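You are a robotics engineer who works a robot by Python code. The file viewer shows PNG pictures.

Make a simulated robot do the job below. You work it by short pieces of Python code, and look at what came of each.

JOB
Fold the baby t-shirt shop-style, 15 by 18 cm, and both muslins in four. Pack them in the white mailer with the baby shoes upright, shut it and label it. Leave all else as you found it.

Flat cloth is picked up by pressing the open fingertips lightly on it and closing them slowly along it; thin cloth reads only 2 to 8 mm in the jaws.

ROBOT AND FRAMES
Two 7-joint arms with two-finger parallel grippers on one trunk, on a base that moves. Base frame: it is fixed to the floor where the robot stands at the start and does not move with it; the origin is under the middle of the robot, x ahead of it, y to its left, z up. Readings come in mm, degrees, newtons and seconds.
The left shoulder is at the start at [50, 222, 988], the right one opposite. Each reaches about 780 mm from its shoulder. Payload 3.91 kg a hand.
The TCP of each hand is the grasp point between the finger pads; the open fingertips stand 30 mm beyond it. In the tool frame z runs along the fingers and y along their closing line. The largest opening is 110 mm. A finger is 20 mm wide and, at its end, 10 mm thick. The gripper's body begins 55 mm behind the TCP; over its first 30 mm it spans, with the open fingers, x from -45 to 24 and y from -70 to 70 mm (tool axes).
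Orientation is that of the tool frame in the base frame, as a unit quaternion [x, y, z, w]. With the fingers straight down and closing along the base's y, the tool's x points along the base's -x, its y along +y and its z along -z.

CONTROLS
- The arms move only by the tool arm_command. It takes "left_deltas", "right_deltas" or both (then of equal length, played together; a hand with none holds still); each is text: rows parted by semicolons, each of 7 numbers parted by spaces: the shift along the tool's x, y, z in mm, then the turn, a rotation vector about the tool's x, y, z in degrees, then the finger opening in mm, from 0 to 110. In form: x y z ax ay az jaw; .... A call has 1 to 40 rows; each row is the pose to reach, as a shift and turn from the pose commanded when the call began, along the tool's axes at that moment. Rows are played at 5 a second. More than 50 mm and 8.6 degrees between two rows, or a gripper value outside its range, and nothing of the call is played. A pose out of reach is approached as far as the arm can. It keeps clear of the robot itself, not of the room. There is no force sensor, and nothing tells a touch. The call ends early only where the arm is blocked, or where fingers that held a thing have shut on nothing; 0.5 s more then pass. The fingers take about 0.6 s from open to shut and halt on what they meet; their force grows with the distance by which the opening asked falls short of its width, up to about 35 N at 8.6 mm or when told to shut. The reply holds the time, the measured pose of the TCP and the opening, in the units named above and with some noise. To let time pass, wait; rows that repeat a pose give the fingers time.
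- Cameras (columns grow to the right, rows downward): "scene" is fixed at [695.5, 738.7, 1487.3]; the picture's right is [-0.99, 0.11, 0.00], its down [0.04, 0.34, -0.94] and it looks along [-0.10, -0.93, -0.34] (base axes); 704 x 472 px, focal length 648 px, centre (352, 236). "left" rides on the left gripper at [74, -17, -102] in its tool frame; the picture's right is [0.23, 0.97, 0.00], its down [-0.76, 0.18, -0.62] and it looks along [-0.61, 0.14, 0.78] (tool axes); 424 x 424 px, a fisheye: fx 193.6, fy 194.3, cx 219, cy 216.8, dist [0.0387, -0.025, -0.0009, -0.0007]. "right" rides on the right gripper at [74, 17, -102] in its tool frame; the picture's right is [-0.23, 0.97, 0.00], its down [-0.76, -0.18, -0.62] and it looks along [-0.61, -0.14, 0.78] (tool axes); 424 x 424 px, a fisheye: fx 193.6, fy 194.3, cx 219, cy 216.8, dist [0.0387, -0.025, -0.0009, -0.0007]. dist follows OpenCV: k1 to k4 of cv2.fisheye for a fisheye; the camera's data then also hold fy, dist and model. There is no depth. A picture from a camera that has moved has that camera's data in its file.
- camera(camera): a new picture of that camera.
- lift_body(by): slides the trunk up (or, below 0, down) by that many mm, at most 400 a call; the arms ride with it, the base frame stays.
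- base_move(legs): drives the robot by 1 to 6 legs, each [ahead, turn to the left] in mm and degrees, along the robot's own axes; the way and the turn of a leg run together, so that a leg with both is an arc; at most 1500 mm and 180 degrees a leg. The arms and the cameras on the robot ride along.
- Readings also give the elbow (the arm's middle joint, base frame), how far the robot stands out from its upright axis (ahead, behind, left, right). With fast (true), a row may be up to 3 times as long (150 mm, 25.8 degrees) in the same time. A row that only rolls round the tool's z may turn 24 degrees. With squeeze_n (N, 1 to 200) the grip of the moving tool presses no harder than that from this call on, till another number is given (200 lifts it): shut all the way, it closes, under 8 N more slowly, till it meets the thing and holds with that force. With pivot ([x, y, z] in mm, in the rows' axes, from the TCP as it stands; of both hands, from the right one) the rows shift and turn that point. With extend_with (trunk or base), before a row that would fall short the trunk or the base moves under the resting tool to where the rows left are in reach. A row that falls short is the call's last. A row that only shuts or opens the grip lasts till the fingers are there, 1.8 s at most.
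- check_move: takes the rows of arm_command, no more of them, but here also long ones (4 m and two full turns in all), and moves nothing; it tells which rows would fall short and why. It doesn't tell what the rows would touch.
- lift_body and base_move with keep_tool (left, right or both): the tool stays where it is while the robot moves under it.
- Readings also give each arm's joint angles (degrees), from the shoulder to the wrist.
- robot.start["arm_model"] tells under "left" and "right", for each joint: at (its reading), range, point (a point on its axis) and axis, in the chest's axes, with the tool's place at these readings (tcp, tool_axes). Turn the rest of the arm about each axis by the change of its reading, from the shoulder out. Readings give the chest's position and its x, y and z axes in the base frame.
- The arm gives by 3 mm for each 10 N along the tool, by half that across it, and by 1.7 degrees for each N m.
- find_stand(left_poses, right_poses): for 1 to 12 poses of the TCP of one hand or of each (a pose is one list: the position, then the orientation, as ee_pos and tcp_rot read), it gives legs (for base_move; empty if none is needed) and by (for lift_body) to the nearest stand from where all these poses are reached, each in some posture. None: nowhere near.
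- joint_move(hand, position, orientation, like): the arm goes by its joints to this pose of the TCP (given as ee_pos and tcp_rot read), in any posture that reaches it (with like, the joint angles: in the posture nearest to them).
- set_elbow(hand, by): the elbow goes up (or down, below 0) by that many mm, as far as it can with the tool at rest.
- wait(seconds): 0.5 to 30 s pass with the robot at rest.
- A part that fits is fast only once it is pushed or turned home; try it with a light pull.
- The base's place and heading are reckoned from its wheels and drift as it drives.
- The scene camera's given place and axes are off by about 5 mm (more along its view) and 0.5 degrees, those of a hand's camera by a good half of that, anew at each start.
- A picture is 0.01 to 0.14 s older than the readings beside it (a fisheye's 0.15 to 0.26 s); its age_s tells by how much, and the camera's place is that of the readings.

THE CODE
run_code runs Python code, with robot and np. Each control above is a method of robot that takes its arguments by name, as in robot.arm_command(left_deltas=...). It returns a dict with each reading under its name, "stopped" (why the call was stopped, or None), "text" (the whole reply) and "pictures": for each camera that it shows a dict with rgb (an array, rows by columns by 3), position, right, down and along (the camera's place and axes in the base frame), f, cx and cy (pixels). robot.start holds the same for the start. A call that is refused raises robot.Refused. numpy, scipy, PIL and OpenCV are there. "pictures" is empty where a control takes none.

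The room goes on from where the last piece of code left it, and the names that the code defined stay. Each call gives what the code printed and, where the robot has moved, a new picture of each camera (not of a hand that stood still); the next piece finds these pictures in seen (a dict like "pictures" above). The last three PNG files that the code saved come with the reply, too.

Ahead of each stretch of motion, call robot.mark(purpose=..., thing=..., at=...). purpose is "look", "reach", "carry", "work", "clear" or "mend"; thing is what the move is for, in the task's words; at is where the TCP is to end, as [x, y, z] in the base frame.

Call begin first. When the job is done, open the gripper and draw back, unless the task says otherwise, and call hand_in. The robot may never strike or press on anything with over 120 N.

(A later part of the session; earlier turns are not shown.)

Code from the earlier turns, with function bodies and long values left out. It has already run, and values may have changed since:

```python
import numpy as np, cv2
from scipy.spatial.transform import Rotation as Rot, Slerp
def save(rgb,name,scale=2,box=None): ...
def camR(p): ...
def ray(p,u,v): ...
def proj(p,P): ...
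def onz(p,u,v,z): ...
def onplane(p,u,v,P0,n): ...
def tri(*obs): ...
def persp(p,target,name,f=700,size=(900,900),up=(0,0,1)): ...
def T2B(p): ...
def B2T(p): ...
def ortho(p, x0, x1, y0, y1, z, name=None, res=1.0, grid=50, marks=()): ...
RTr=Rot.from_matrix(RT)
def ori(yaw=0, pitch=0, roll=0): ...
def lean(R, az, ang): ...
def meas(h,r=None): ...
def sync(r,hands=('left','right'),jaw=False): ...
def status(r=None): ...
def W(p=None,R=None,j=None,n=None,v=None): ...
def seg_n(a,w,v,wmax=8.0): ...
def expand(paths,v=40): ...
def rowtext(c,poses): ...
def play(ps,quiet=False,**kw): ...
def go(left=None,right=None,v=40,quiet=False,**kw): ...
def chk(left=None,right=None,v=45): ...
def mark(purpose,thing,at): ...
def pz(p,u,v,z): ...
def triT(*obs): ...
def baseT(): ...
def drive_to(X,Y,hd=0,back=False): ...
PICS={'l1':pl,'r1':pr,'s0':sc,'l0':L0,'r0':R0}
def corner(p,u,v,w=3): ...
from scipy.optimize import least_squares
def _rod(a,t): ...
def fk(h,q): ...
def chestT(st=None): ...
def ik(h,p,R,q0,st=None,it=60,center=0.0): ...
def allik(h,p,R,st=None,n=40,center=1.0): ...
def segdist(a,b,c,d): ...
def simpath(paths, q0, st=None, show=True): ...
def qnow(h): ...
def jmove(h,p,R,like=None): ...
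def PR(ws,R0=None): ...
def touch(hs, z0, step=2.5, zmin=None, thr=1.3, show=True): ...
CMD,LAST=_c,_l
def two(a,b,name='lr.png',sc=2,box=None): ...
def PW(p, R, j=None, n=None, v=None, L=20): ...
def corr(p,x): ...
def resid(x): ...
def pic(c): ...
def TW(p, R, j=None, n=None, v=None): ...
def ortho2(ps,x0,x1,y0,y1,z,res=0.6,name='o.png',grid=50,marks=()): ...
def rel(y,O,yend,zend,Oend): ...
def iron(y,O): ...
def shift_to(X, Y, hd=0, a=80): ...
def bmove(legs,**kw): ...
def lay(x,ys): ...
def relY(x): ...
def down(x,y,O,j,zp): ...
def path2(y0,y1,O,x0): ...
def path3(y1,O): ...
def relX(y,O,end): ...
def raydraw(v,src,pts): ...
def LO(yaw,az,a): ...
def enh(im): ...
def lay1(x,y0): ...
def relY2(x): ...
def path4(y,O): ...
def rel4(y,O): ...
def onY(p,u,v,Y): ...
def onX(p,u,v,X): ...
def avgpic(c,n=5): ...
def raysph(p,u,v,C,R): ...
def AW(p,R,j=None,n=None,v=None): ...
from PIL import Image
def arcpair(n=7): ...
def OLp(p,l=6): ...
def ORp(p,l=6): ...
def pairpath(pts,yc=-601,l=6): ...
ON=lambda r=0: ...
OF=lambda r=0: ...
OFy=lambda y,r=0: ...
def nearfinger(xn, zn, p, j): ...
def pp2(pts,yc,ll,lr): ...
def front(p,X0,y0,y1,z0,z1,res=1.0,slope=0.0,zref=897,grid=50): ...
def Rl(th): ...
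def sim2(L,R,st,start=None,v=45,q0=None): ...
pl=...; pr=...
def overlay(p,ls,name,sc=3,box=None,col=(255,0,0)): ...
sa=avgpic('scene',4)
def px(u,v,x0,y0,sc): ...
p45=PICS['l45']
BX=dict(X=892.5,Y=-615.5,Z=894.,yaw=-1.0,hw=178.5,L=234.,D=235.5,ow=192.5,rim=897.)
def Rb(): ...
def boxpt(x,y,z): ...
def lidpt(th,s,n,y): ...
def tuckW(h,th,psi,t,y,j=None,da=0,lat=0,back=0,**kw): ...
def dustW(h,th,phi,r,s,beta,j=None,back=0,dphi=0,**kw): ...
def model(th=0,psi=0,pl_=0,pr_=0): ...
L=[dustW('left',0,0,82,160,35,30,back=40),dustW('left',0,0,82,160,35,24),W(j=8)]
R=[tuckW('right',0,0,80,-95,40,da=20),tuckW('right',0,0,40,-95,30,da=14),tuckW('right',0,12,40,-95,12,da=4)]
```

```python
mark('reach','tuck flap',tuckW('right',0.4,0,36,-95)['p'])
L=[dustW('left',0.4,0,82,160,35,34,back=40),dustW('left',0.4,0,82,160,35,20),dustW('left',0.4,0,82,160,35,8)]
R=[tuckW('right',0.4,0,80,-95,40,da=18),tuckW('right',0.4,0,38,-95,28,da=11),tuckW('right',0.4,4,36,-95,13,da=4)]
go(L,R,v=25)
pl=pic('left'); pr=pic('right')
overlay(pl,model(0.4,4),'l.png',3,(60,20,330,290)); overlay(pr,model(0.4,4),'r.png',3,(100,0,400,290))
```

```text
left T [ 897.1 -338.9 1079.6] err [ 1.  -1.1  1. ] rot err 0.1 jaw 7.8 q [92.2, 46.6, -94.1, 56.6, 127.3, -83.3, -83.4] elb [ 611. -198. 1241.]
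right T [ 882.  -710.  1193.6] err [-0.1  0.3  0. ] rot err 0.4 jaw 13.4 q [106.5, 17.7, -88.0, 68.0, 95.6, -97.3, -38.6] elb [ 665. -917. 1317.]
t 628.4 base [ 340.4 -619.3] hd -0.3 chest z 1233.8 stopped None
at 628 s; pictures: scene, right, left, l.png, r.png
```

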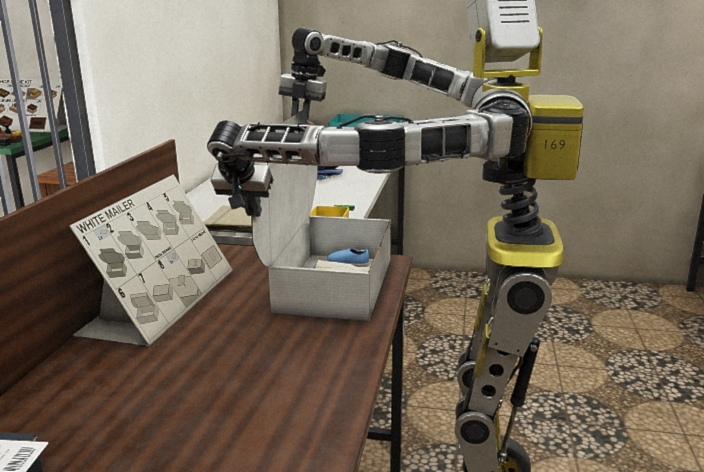

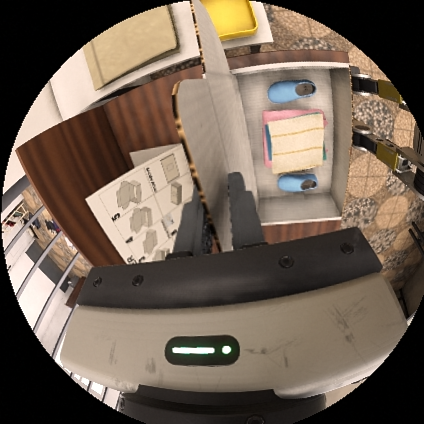

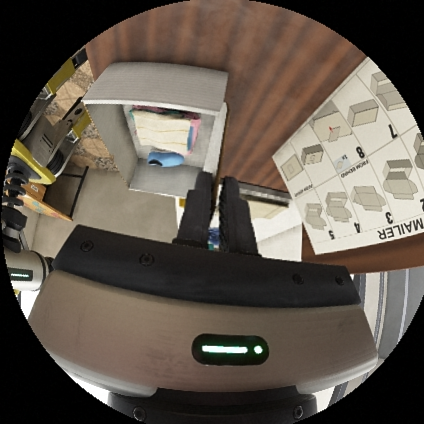

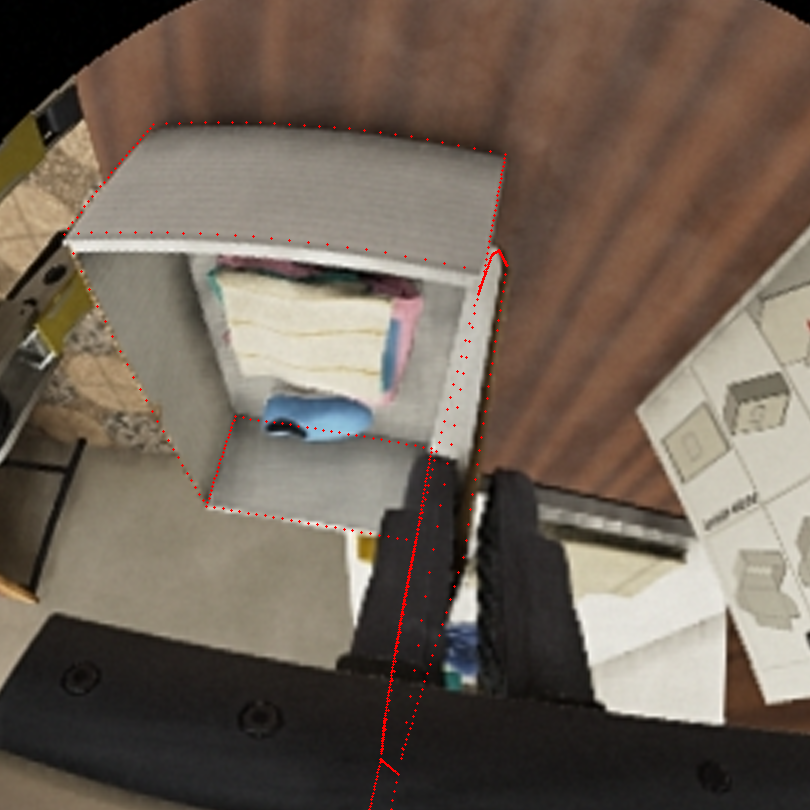

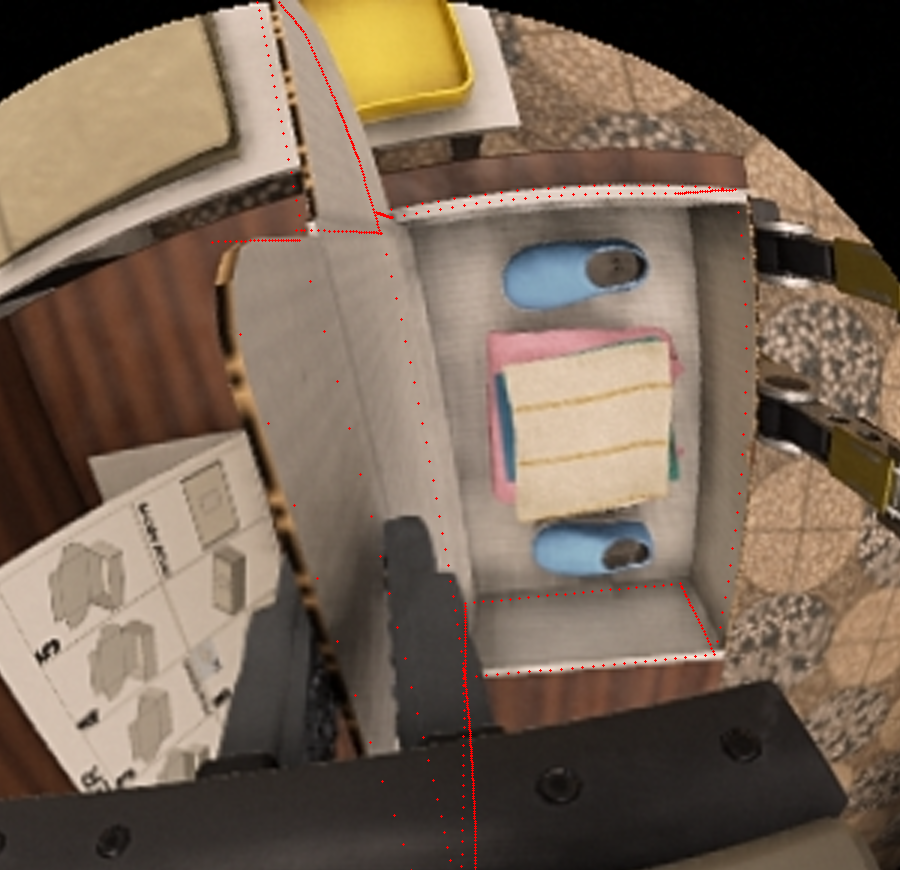

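```python
mark('work','tuck flap',tuckW('right',0.4,128,36,-95)['p'])
R=[tuckW('right',0.4,a,36,-95,6.5) for a in (16,32,48,64,80)]
go(None,R,v=30)
pl=avgpic('left',2); pr=avgpic('right',2); sa=avgpic('scene',3)
overlay(pl,model(0.4,78),'l.png',3,(60,20,330,290)); overlay(pr,model(0.4,78),'r.png',2); overlay(sa,model(0.4,78),'s.png',4,(200,60,450,330))
```

```text
NOTE ['stopped in row 5 (right hand): the held thing left the tool; the commanded pose is now the measured one']
STOPPED stopped in row 5 (right hand): the held thing left the tool; the commanded pose is now the measured one
left T [ 896.8 -338.7 1079.9] err [ 0.8 -0.9  1.3] rot err 0.1 jaw 7.8 q [92.3, 46.6, -94.1, 56.7, 127.3, -83.3, -83.4] elb [ 610. -198. 1241.]
right T [ 843.1 -709.8 1174.8] err [19.  -0.5 35.8] rot err 36.5 jaw 8.3 q [108.0, 32.0, -95.0, 112.2, 62.3, -82.3, -6.1] elb [ 638. -986. 1313.]
t 629.8 base [ 340.4 -619.3] hd -0.3 chest z 1233.6 stopped stopped in row 5 (right hand): the held thing left the tool; the commanded pose is now the measured one
jaw cmd may be stale
Traceback (most recent call last):
  File "code163", line 3, in <module>
    go(None,R,v=30)
    ~~^^^^^^^^^^^^^
RuntimeError: stopped
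at 630 s; pictures: scene, right
```

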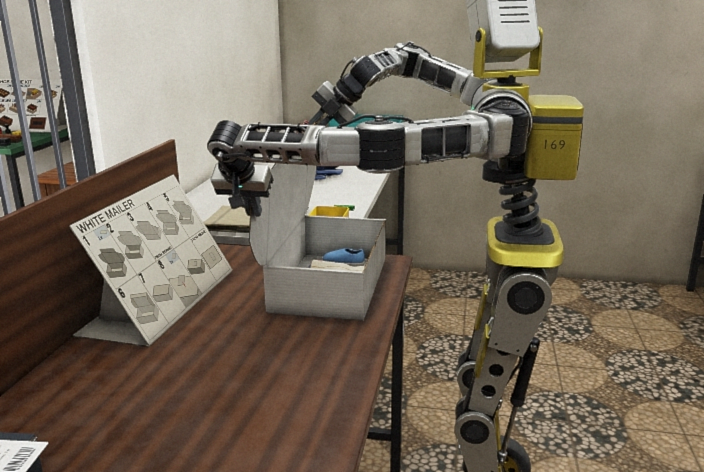

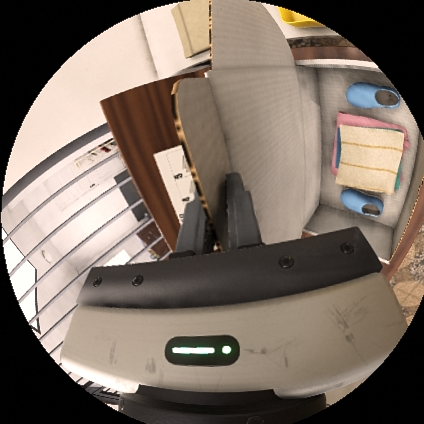

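```python
print(LAST['r']['text'][:600])
pl=avgpic('left',2); pr=avgpic('right',2); sa=avgpic('scene',3)
overlay(pl,model(0.4,44),'l.png',3,(60,20,330,290)); overlay(pr,model(0.4,44),'r.png',3,(100,0,424,300)); overlay(sa,model(0.4,44),'s.png',4,(200,60,450,330))
```

```text
time_s: 629.8
left_ee_pos: [763.7, -579.5, 1079.9]
left_tcp_rot: [0.77, 0.563, -0.24, 0.181]
left_gripper_width: 7.8
left_joint angles: [92.3, 46.6, -94.1, 56.7, 127.3, -83.3, -83.4]
left_elbow: [529.0, -363.0, 1241.0]
right_ee_pos: [606.8, -920.0, 1174.8]
right_tcp_rot: [-0.547, 0.749, -0.302, 0.22]
right_gripper_width: 8.3
right_joint angles: [108.0, 32.0, -95.0, 112.2, 62.3, -82.3, -6.1]
right_elbow: [332.0, -1127.0, 1313.0]
right joints allow a turn about the tool's z of: [210.0, -170.0]
trunk travel left (down, up): [-476.0, 7.0]
robot x, y, heading: [150.5, -690.5, -16.8]
stands out: [61
at 630 s; pictures: l.png, r.png, s.png
```

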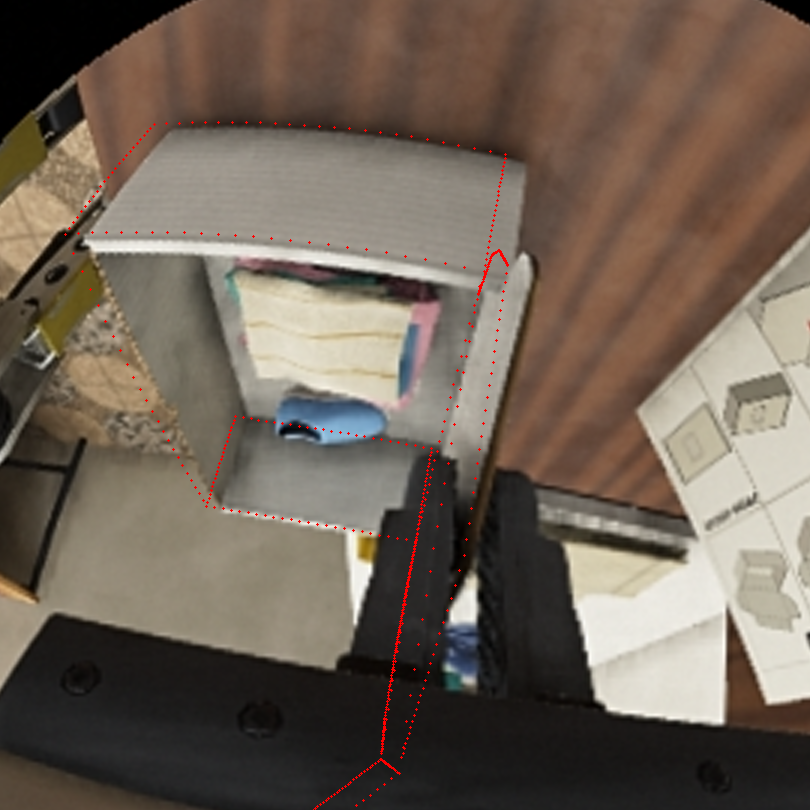

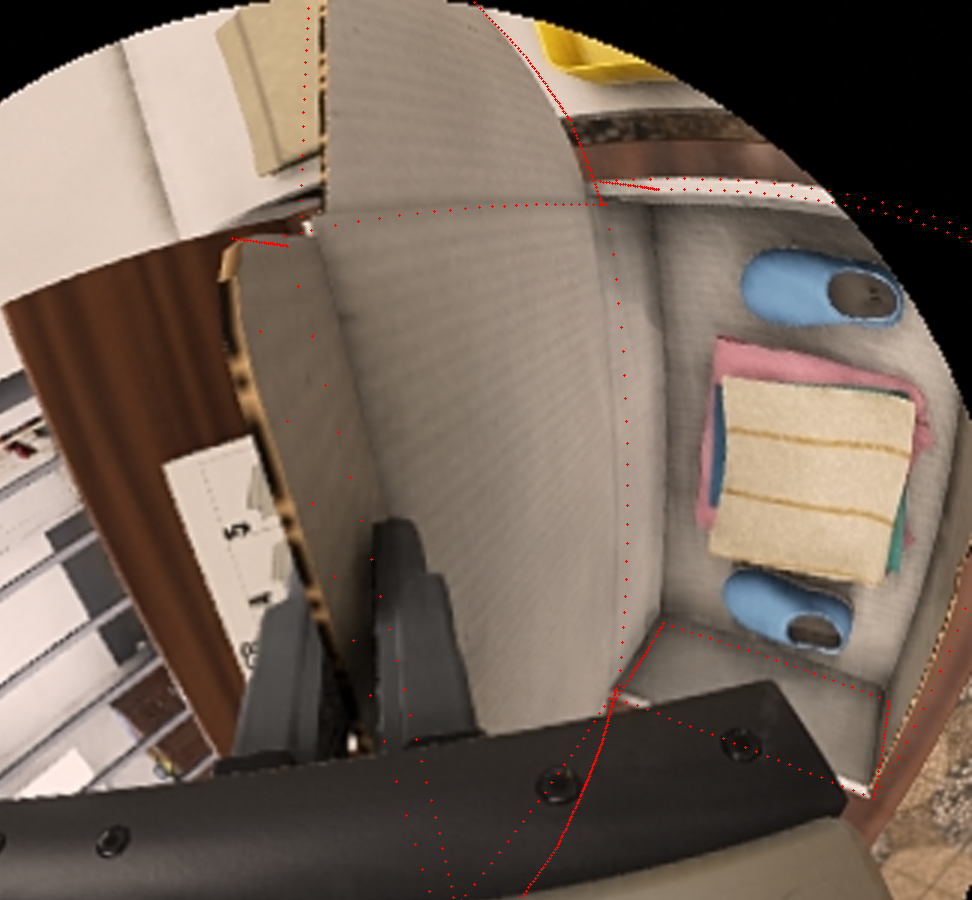

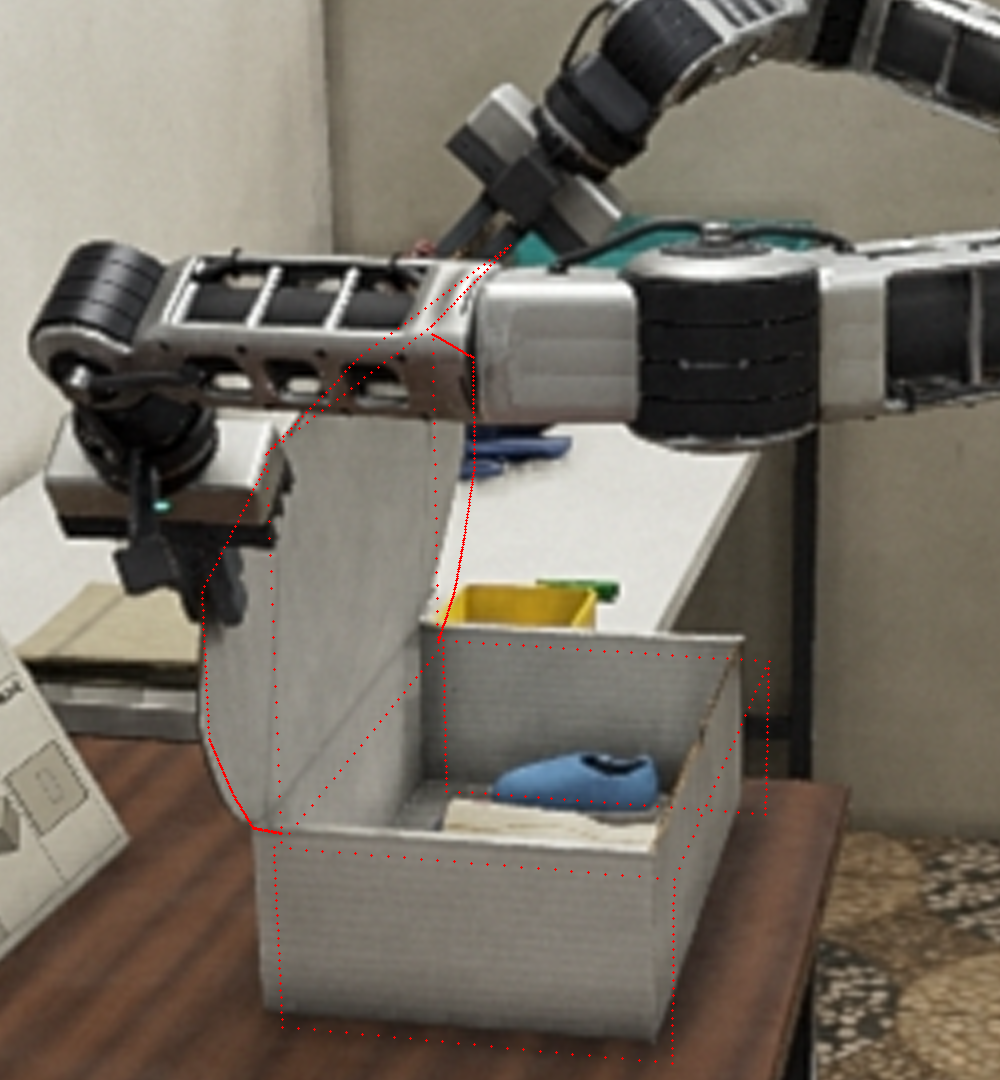

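```python
ST=dict(th=0.4,psi=44.,pl=0.,pr=0.)
def feats():
    B=BX; D=B['D']; o=B['ow']; z=B['rim']; hw=B['hw']; th,psi=ST['th'],ST['psi']; F={}
    d=(Rb()*Rl(th+psi)).apply([0,0,1])
    for nm,sg in (('l',1),('r',-1)):
        F['tf'+nm]=boxpt(-D-1.5,sg*o,z); F['bf'+nm]=boxpt(-D-1.5,sg*o,781); F['bb'+nm]=boxpt(1.5,sg*o,781); F['tb'+nm]=boxpt(0,sg*o,z)
        F['notch'+nm]=lidpt(th,B['L']-3,0,sg*hw); F['h'+nm]=lidpt(th,3,0,sg*hw)
        e=(Rb()*Rl(th)*Rot.from_euler('z',sg*ST['p'+nm],degrees=True)).apply([0,sg,0])
        F['dc'+nm]=lidpt(th,188,0,sg*hw)+111*e; F['dl'+nm]=lidpt(th,106,0,sg*hw)+111*e
        F['dtop'+nm]=(lidpt(th,228,0,sg*hw),F['dc'+nm]); F['dout'+nm]=(F['dc'+nm],F['dl'+nm]); F['side'+nm]=(F['h'+nm],F['notch'+nm])
        F['rim'+nm]=(F['tf'+nm],F['tb'+nm])
        a=lidpt(th,B['L'],0,sg*(hw-3)); F['ts'+nm]=(a,a+80*d)
    a=lidpt(th,B['L'],0,hw); b=lidpt(th,B['L'],0,-hw)
    F['fold']=(a,b); F['tip']=(a+80*d,b+80*d); F['front']=(boxpt(-D,o,z),boxpt(-D,-o,z)); F['hinge']=(F['hl'],F['hr'])
    return F
def fit(obs,free,show=True):
    keys=list(free); get=lambda k:(BX if k in BX else ST)
    rays=[]
    for p,nm,u,v in obs:
        o,d=ray(p,u,v); rays.append((nm,B2T(o),RTr.inv().apply(d)))
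    x0=np.array([get(k)[k] for k in keys],float)
    def res(x):
        for k,val in zip(keys,x): get(k)[k]=float(val)
        F=feats(); out=[]
        for nm,o,d in rays:
            f=F[nm]
            if isinstance(f,tuple):
                n=np.cross(f[0]-o,f[1]-o); n/=np.linalg.norm(n); out.append(200*(n@d))
            else:
                w=(f-o)/np.linalg.norm(f-o); out+=list(200*np.cross(w,d))
        return np.r_[out,0.01*(x-x0)]
    s=least_squares(res,x0); r=res(s.x)
    if show: print({k:round(float(v),1) for k,v in zip(keys,s.x)},'rms px %.2f'%np.sqrt(np.mean(r**2)),'max %.1f'%np.abs(r).max())
    return s
def mod(): return model(ST['th'],ST['psi'],ST['pl'],ST['pr'])
def OB(p,org,sc,items): return [(p,nm,*px(u,v,org[0],org[1],sc)) for nm,u,v in items]
obs=OB(pl,(60,20),3,[('tfl',87,242),('bfl',172,128),('bbl',525,160),('tfr',222,506),('dll',534,262)])
obs+=OB(pr,(100,0),3,[('notchr',308,228),('hr',590,197),('tfl',868,797),('tbl',612,695),('tip',228,340),('tip',290,520),('tip',335,660),('fold',345,320),('fold',383,490),('dtopr',323,100),('dtopr',323,10)])
fit(obs,['X','Y','yaw','th','psi','pl','pr'])
overlay(pl,mod(),'l.png',3,(60,20,330,290)); overlay(pr,mod(),'r.png',3,(100,0,424,300))
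p_,R_=meas('right'); print('hand pitch',np.degrees(np.arctan2(R_.apply([0,0,1])[0],-R_.apply([0,0,1])[2])), 'fold in tool',R_.inv().apply(lidpt(ST['th'],BX['L'],0,-95)-p_))
```

```text
{'X': 905.0, 'Y': -615.7, 'yaw': -0.4, 'th': 6.2, 'psi': 29.8, 'pl': -3.9, 'pr': -0.0} rms px 1.38 max 3.4
hand pitch 43.87716720458876 fold in tool [-0.1  7.6 59.5]
at 630 s; pictures: l.png, r.png
```

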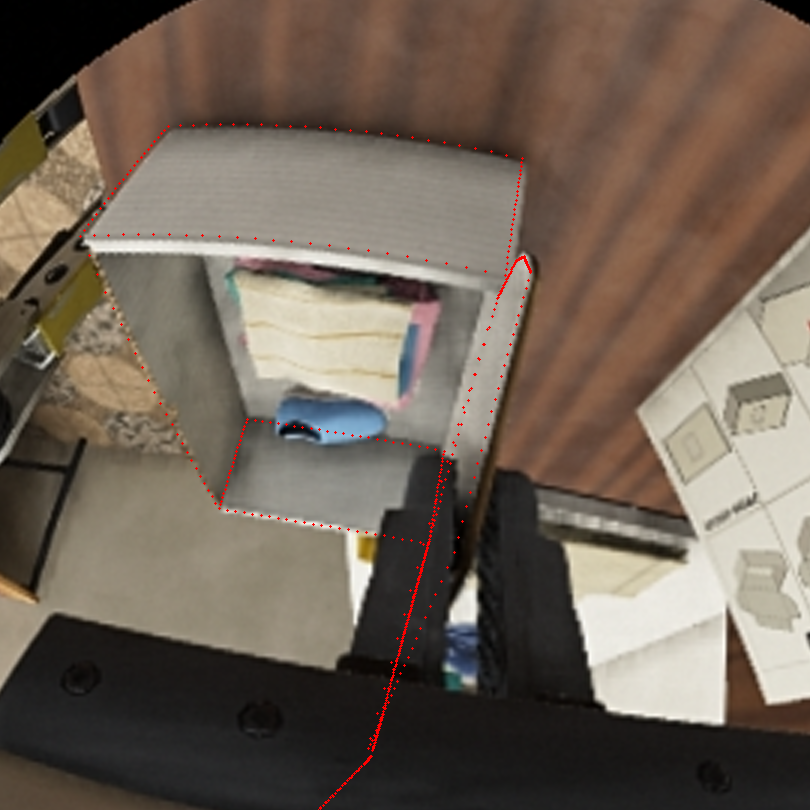

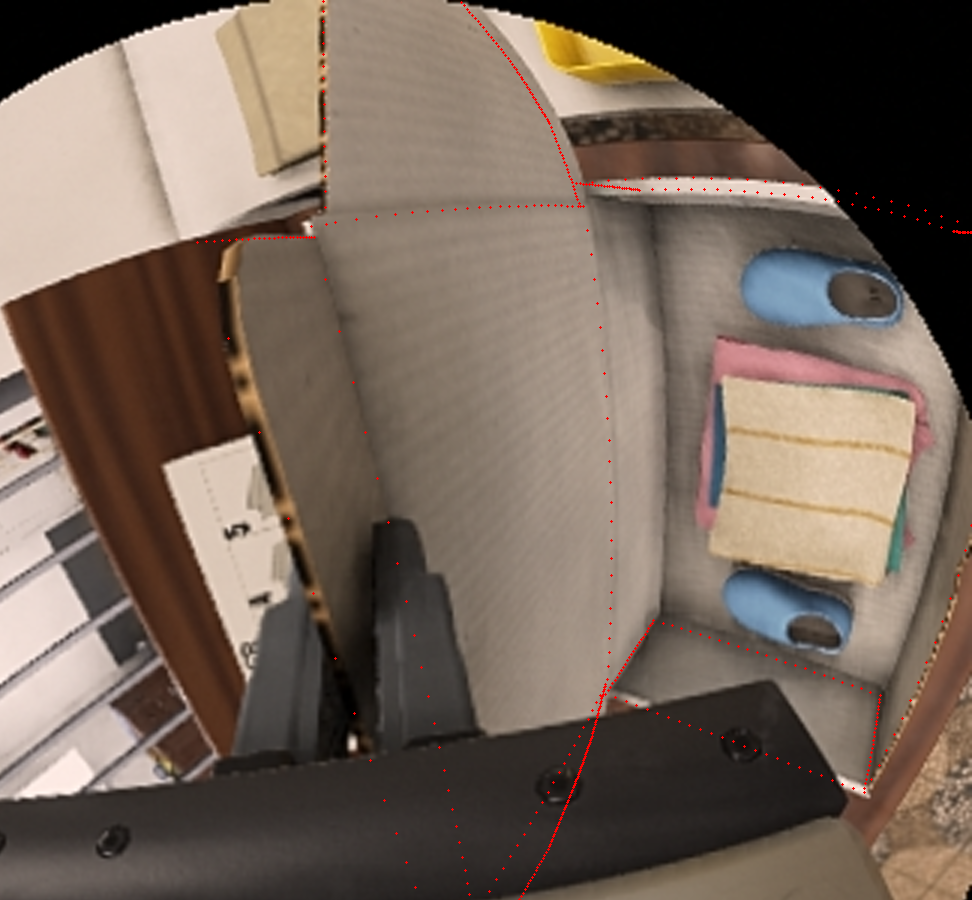

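```python
def arc_about(h,P,angs,axis,shift=None,j=None):
    p0,R0,_=CMD[h]; out=[]
    for i,a in enumerate(angs):
        Q=Rot.from_rotvec(np.array(axis,float)*np.radians(a)); s=np.zeros(3) if shift is None else np.array(shift,float)*(i+1)/len(angs)
        out.append(W(P+Q.apply(p0-P)+s,Q*R0,j))
    return out
Pf=lidpt(ST['th'],BX['L'],0,-95); ax=Rb().apply([0,-1,0])
R=arc_about('right',Pf,[8,16,24,32,40],ax,shift=[0,0,-2])
try: go(None,R,v=30)
except RuntimeError: pass
pl=avgpic('left',2); pr=avgpic('right',2); sa=avgpic('scene',3); ST['psi']=70
overlay(pl,mod(),'l.png',3,(60,20,330,290)); overlay(pr,mod(),'r.png',3,(100,0,424,300)); overlay(sa,mod(),'s.png',4,(200,60,450,330))
```

```text
left T [ 896.7 -338.6 1079.9] err [ 0.6 -0.8  1.3] rot err 0.1 jaw 8.0 q [92.3, 46.6, -94.1, 56.7, 127.3, -83.4, -83.4] elb [ 610. -198. 1241.]
right T [ 819.8 -709.7 1139.6] err [-0.7 -0.1  1.1] rot err 0.3 jaw 7.8 q [98.3, 29.3, -114.9, 129.0, 1.8, -97.0, 22.2] elb [ 654. -975. 1264.]
t 631.4 base [ 340.4 -619.3] hd -0.3 chest z 1233.6 stopped None
at 631 s; pictures: scene, right, l.png, r.png, s.png
```

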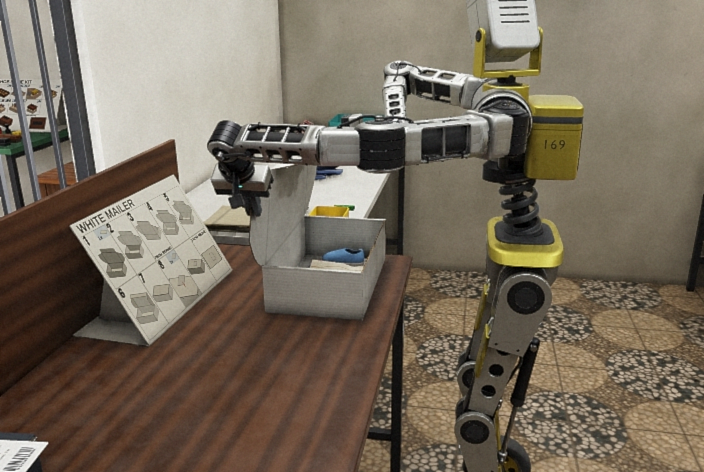

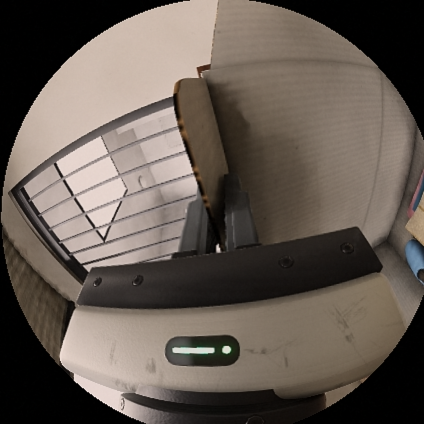

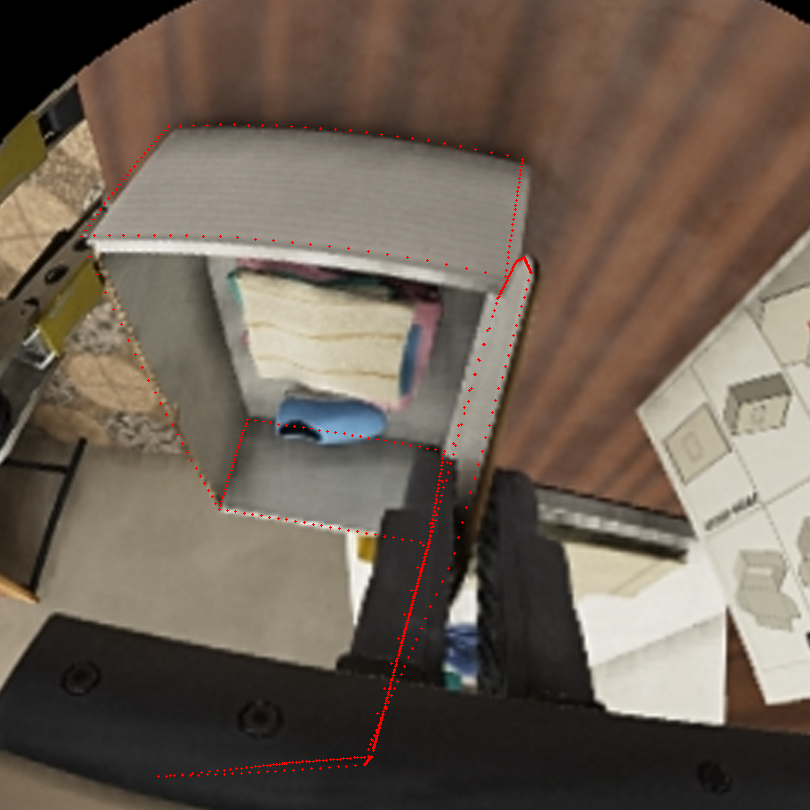

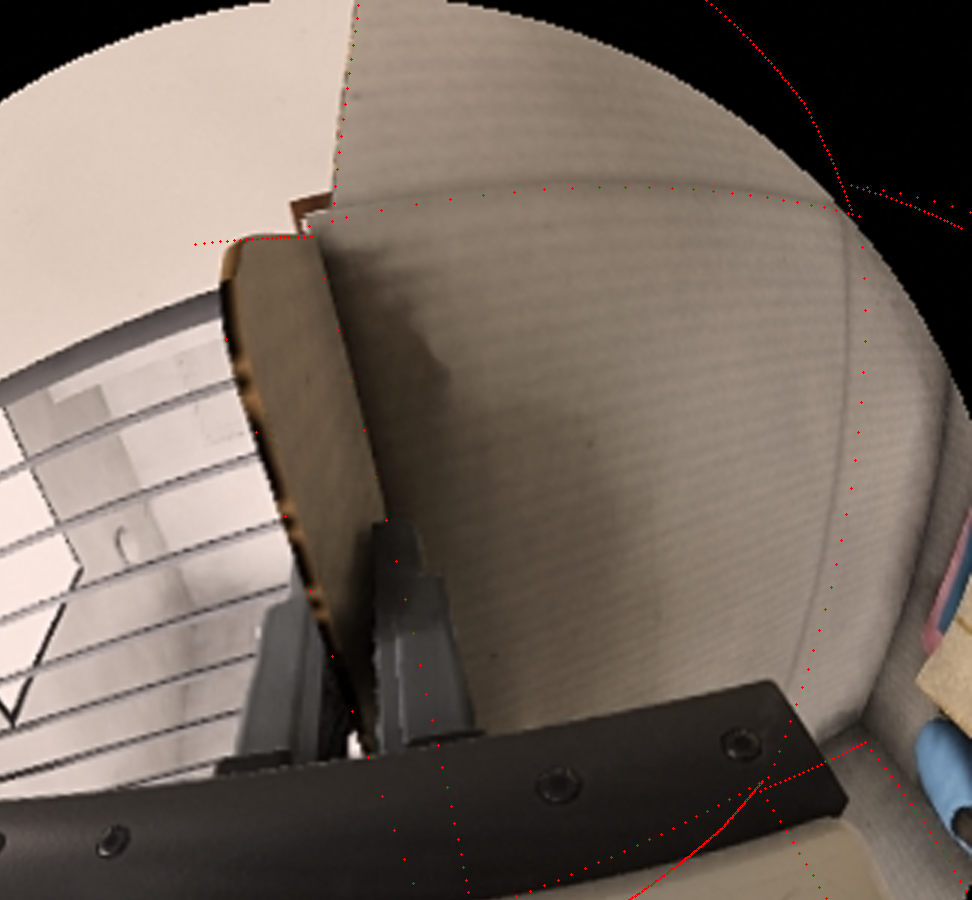

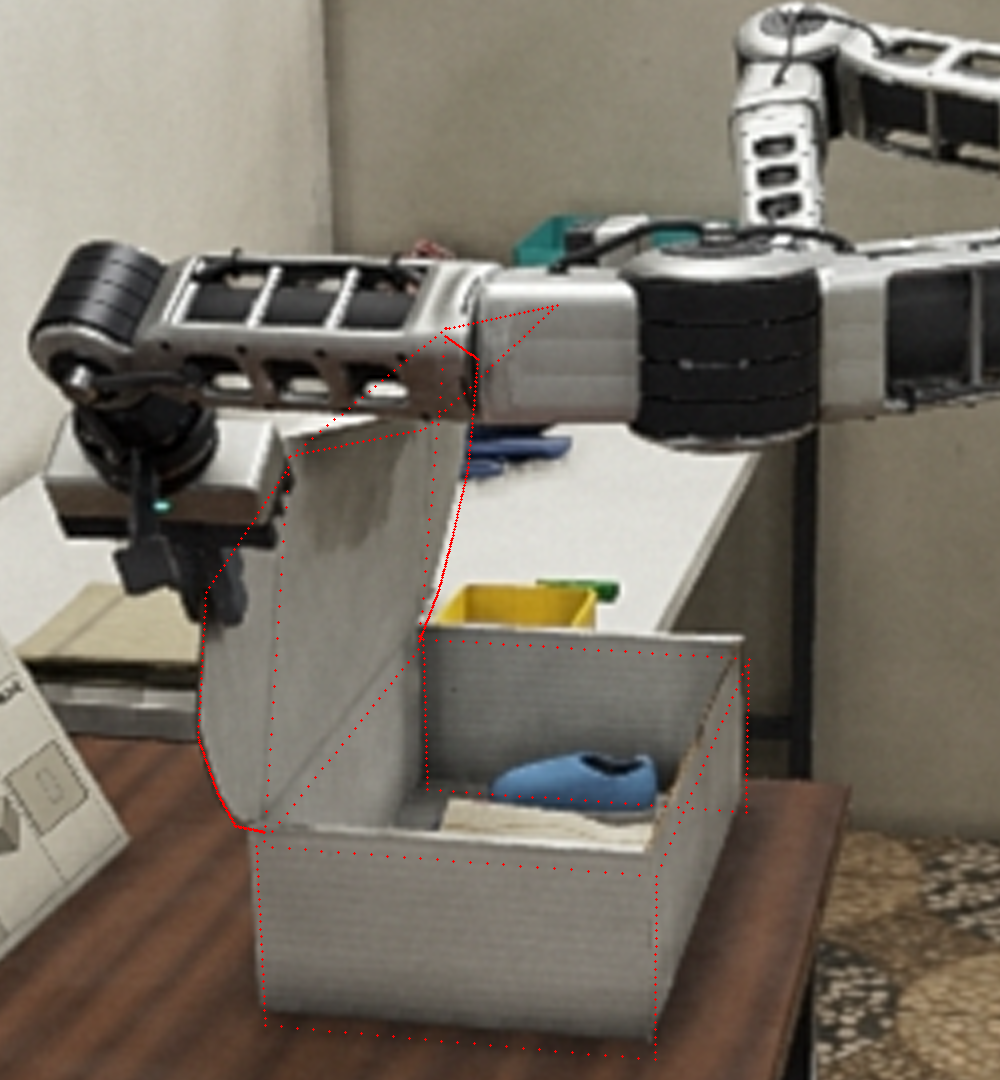

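```python
BX['X']=906.5; ST['th']=6.6
Pf=Pf+np.array([0,0,-2.])
R=arc_about('right',Pf,[7,14,21,28,35],ax,shift=[0,0,0])
pe,Re=R[-1]['p'],R[-1]['R']
Rq=Rb()*Rl(100)*ori(90)
tipq=Pf+np.array([-125,0,-5.])
R2=[W(pe+Re.apply([0,0,-10]),Re,34),AW(Pf+np.array([-75,0,-15.]),Rb()*Rl(108)*ori(90),60),AW(Pf+np.array([-108,-25,-2.]),Rq,60)]
c=chk(None,R+R2)
if 'every row' in c['text']:
    try:
        go(None,R,v=30)
        pr1=pic('right'); ST['psi']=105; overlay(pr1,mod(),'r1.png',2)
        mark('clear','tuck flap',R2[-1]['p'])
        go(None,R2,v=30)
    except RuntimeError: pass
    pl=avgpic('left',2); pr=avgpic('right',2); sa=avgpic('scene',3); ST['psi']=80
    overlay(pr,mod(),'r.png',2.5); overlay(sa,mod(),'s.png',4,(200,60,450,330))
```

```text
check(10 rows): every row is in reach
left T [ 896.8 -338.7 1079.8] err [ 0.8 -0.9  1.2] rot err 0.1 jaw 7.8 q [92.5, 46.6, -94.7, 56.7, 127.6, -83.2, -83.5] elb [ 610. -198. 1242.]
right T [ 823.1 -709.4 1103.2] err [0.  0.2 0.7] rot err 0.3 jaw 7.8 q [78.2, 23.8, -122.8, 108.6, -48.2, -108.7, 26.1] elb [ 658. -950. 1166.]
t 632.8 base [ 340.4 -619.3] hd -0.3 chest z 1233.7 stopped None
left T [ 897.1 -338.8 1079.8] err [ 1.  -1.   1.2] rot err 0.1 jaw 7.8 q [92.5, 46.6, -94.7, 56.6, 127.7, -83.2, -83.5] elb [ 610. -198. 1241.]
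right T [ 740.8 -735.5 1117.7] err [-0.5 -0.2  0.3] rot err 0.3 jaw 60.0 q [66.3, 38.3, -107.9, 137.9, -45.6, -105.5, 4.0] elb [  609. -1015.  1129.]
t 634.2 base [ 340.4 -619.3] hd -0.3 chest z 1233.4 stopped None
at 634 s; pictures: scene, right, r1.png, r.png, s.png
```

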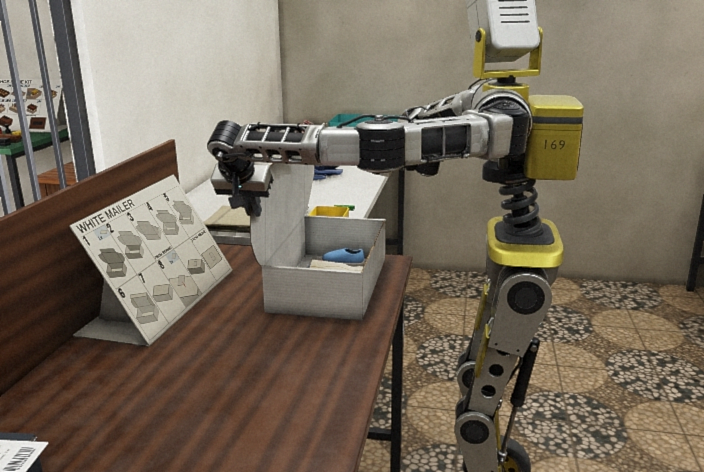

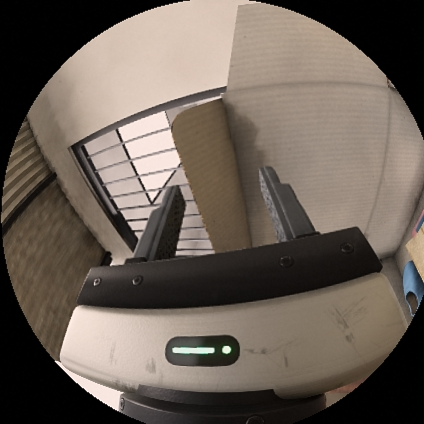

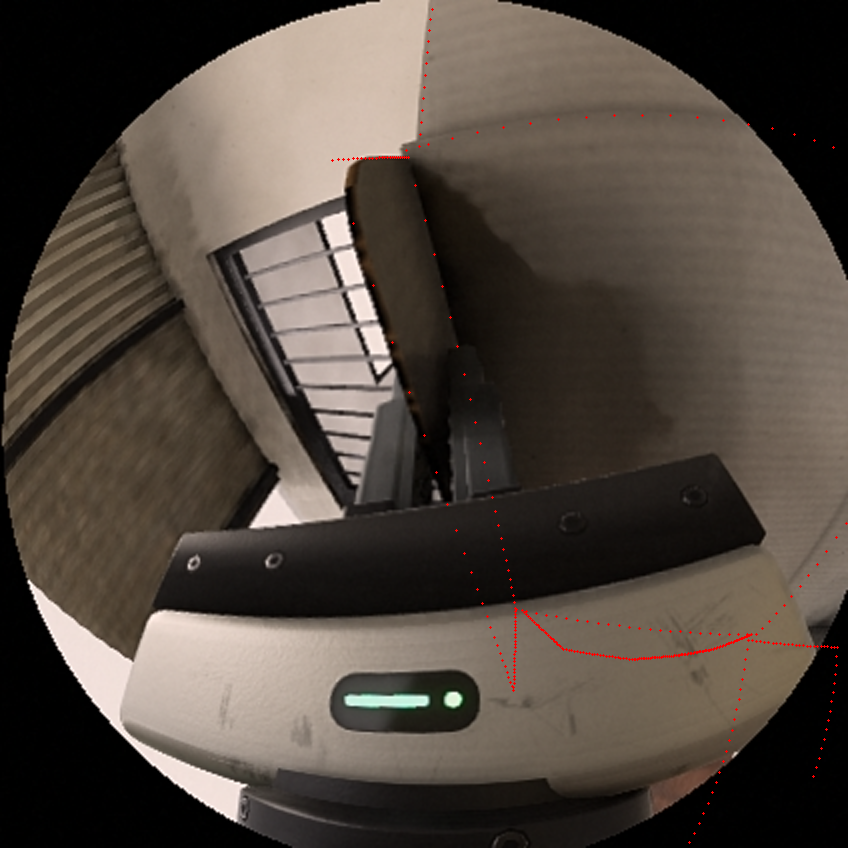

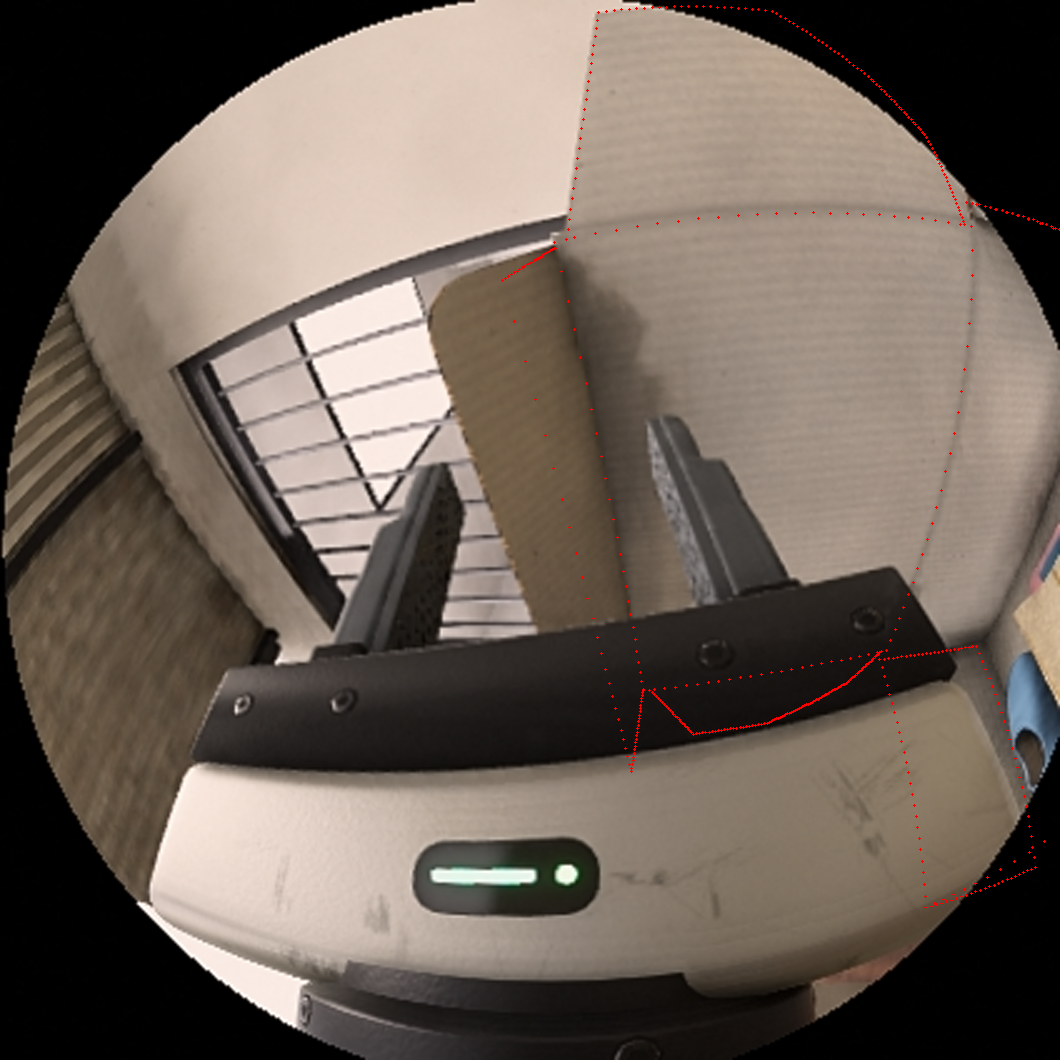

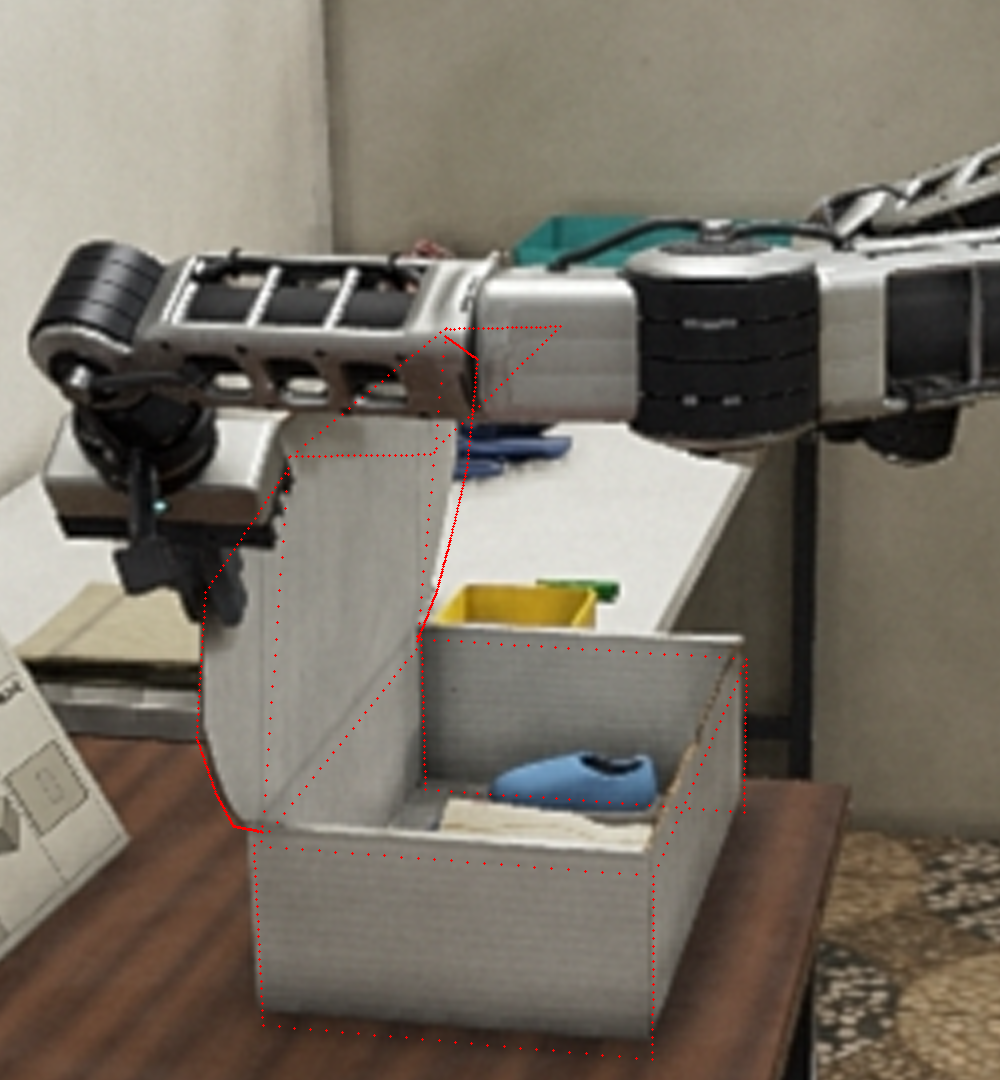

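```python
obs=OB(pr,(0,0),2.5,[('notchr',556,238),('hr',968,212),('tip',432,345),('tip',480,480),('tip',530,610),('fold',578,360),('fold',615,560),('dcr',597,12),('hinge',965,400),('hinge',935,540),('tsr',470,272)])
overlay(pl,mod(),'l.png',3,(60,20,330,290))
fit(obs,['X','th','psi','pr']); overlay(pr,mod(),'r.png',2.5)
```

```text
{'X': 898.7, 'th': 4.2, 'psi': 54.0, 'pr': -0.0} rms px 1.48 max 4.1
at 634 s; pictures: l.png, r.png
```

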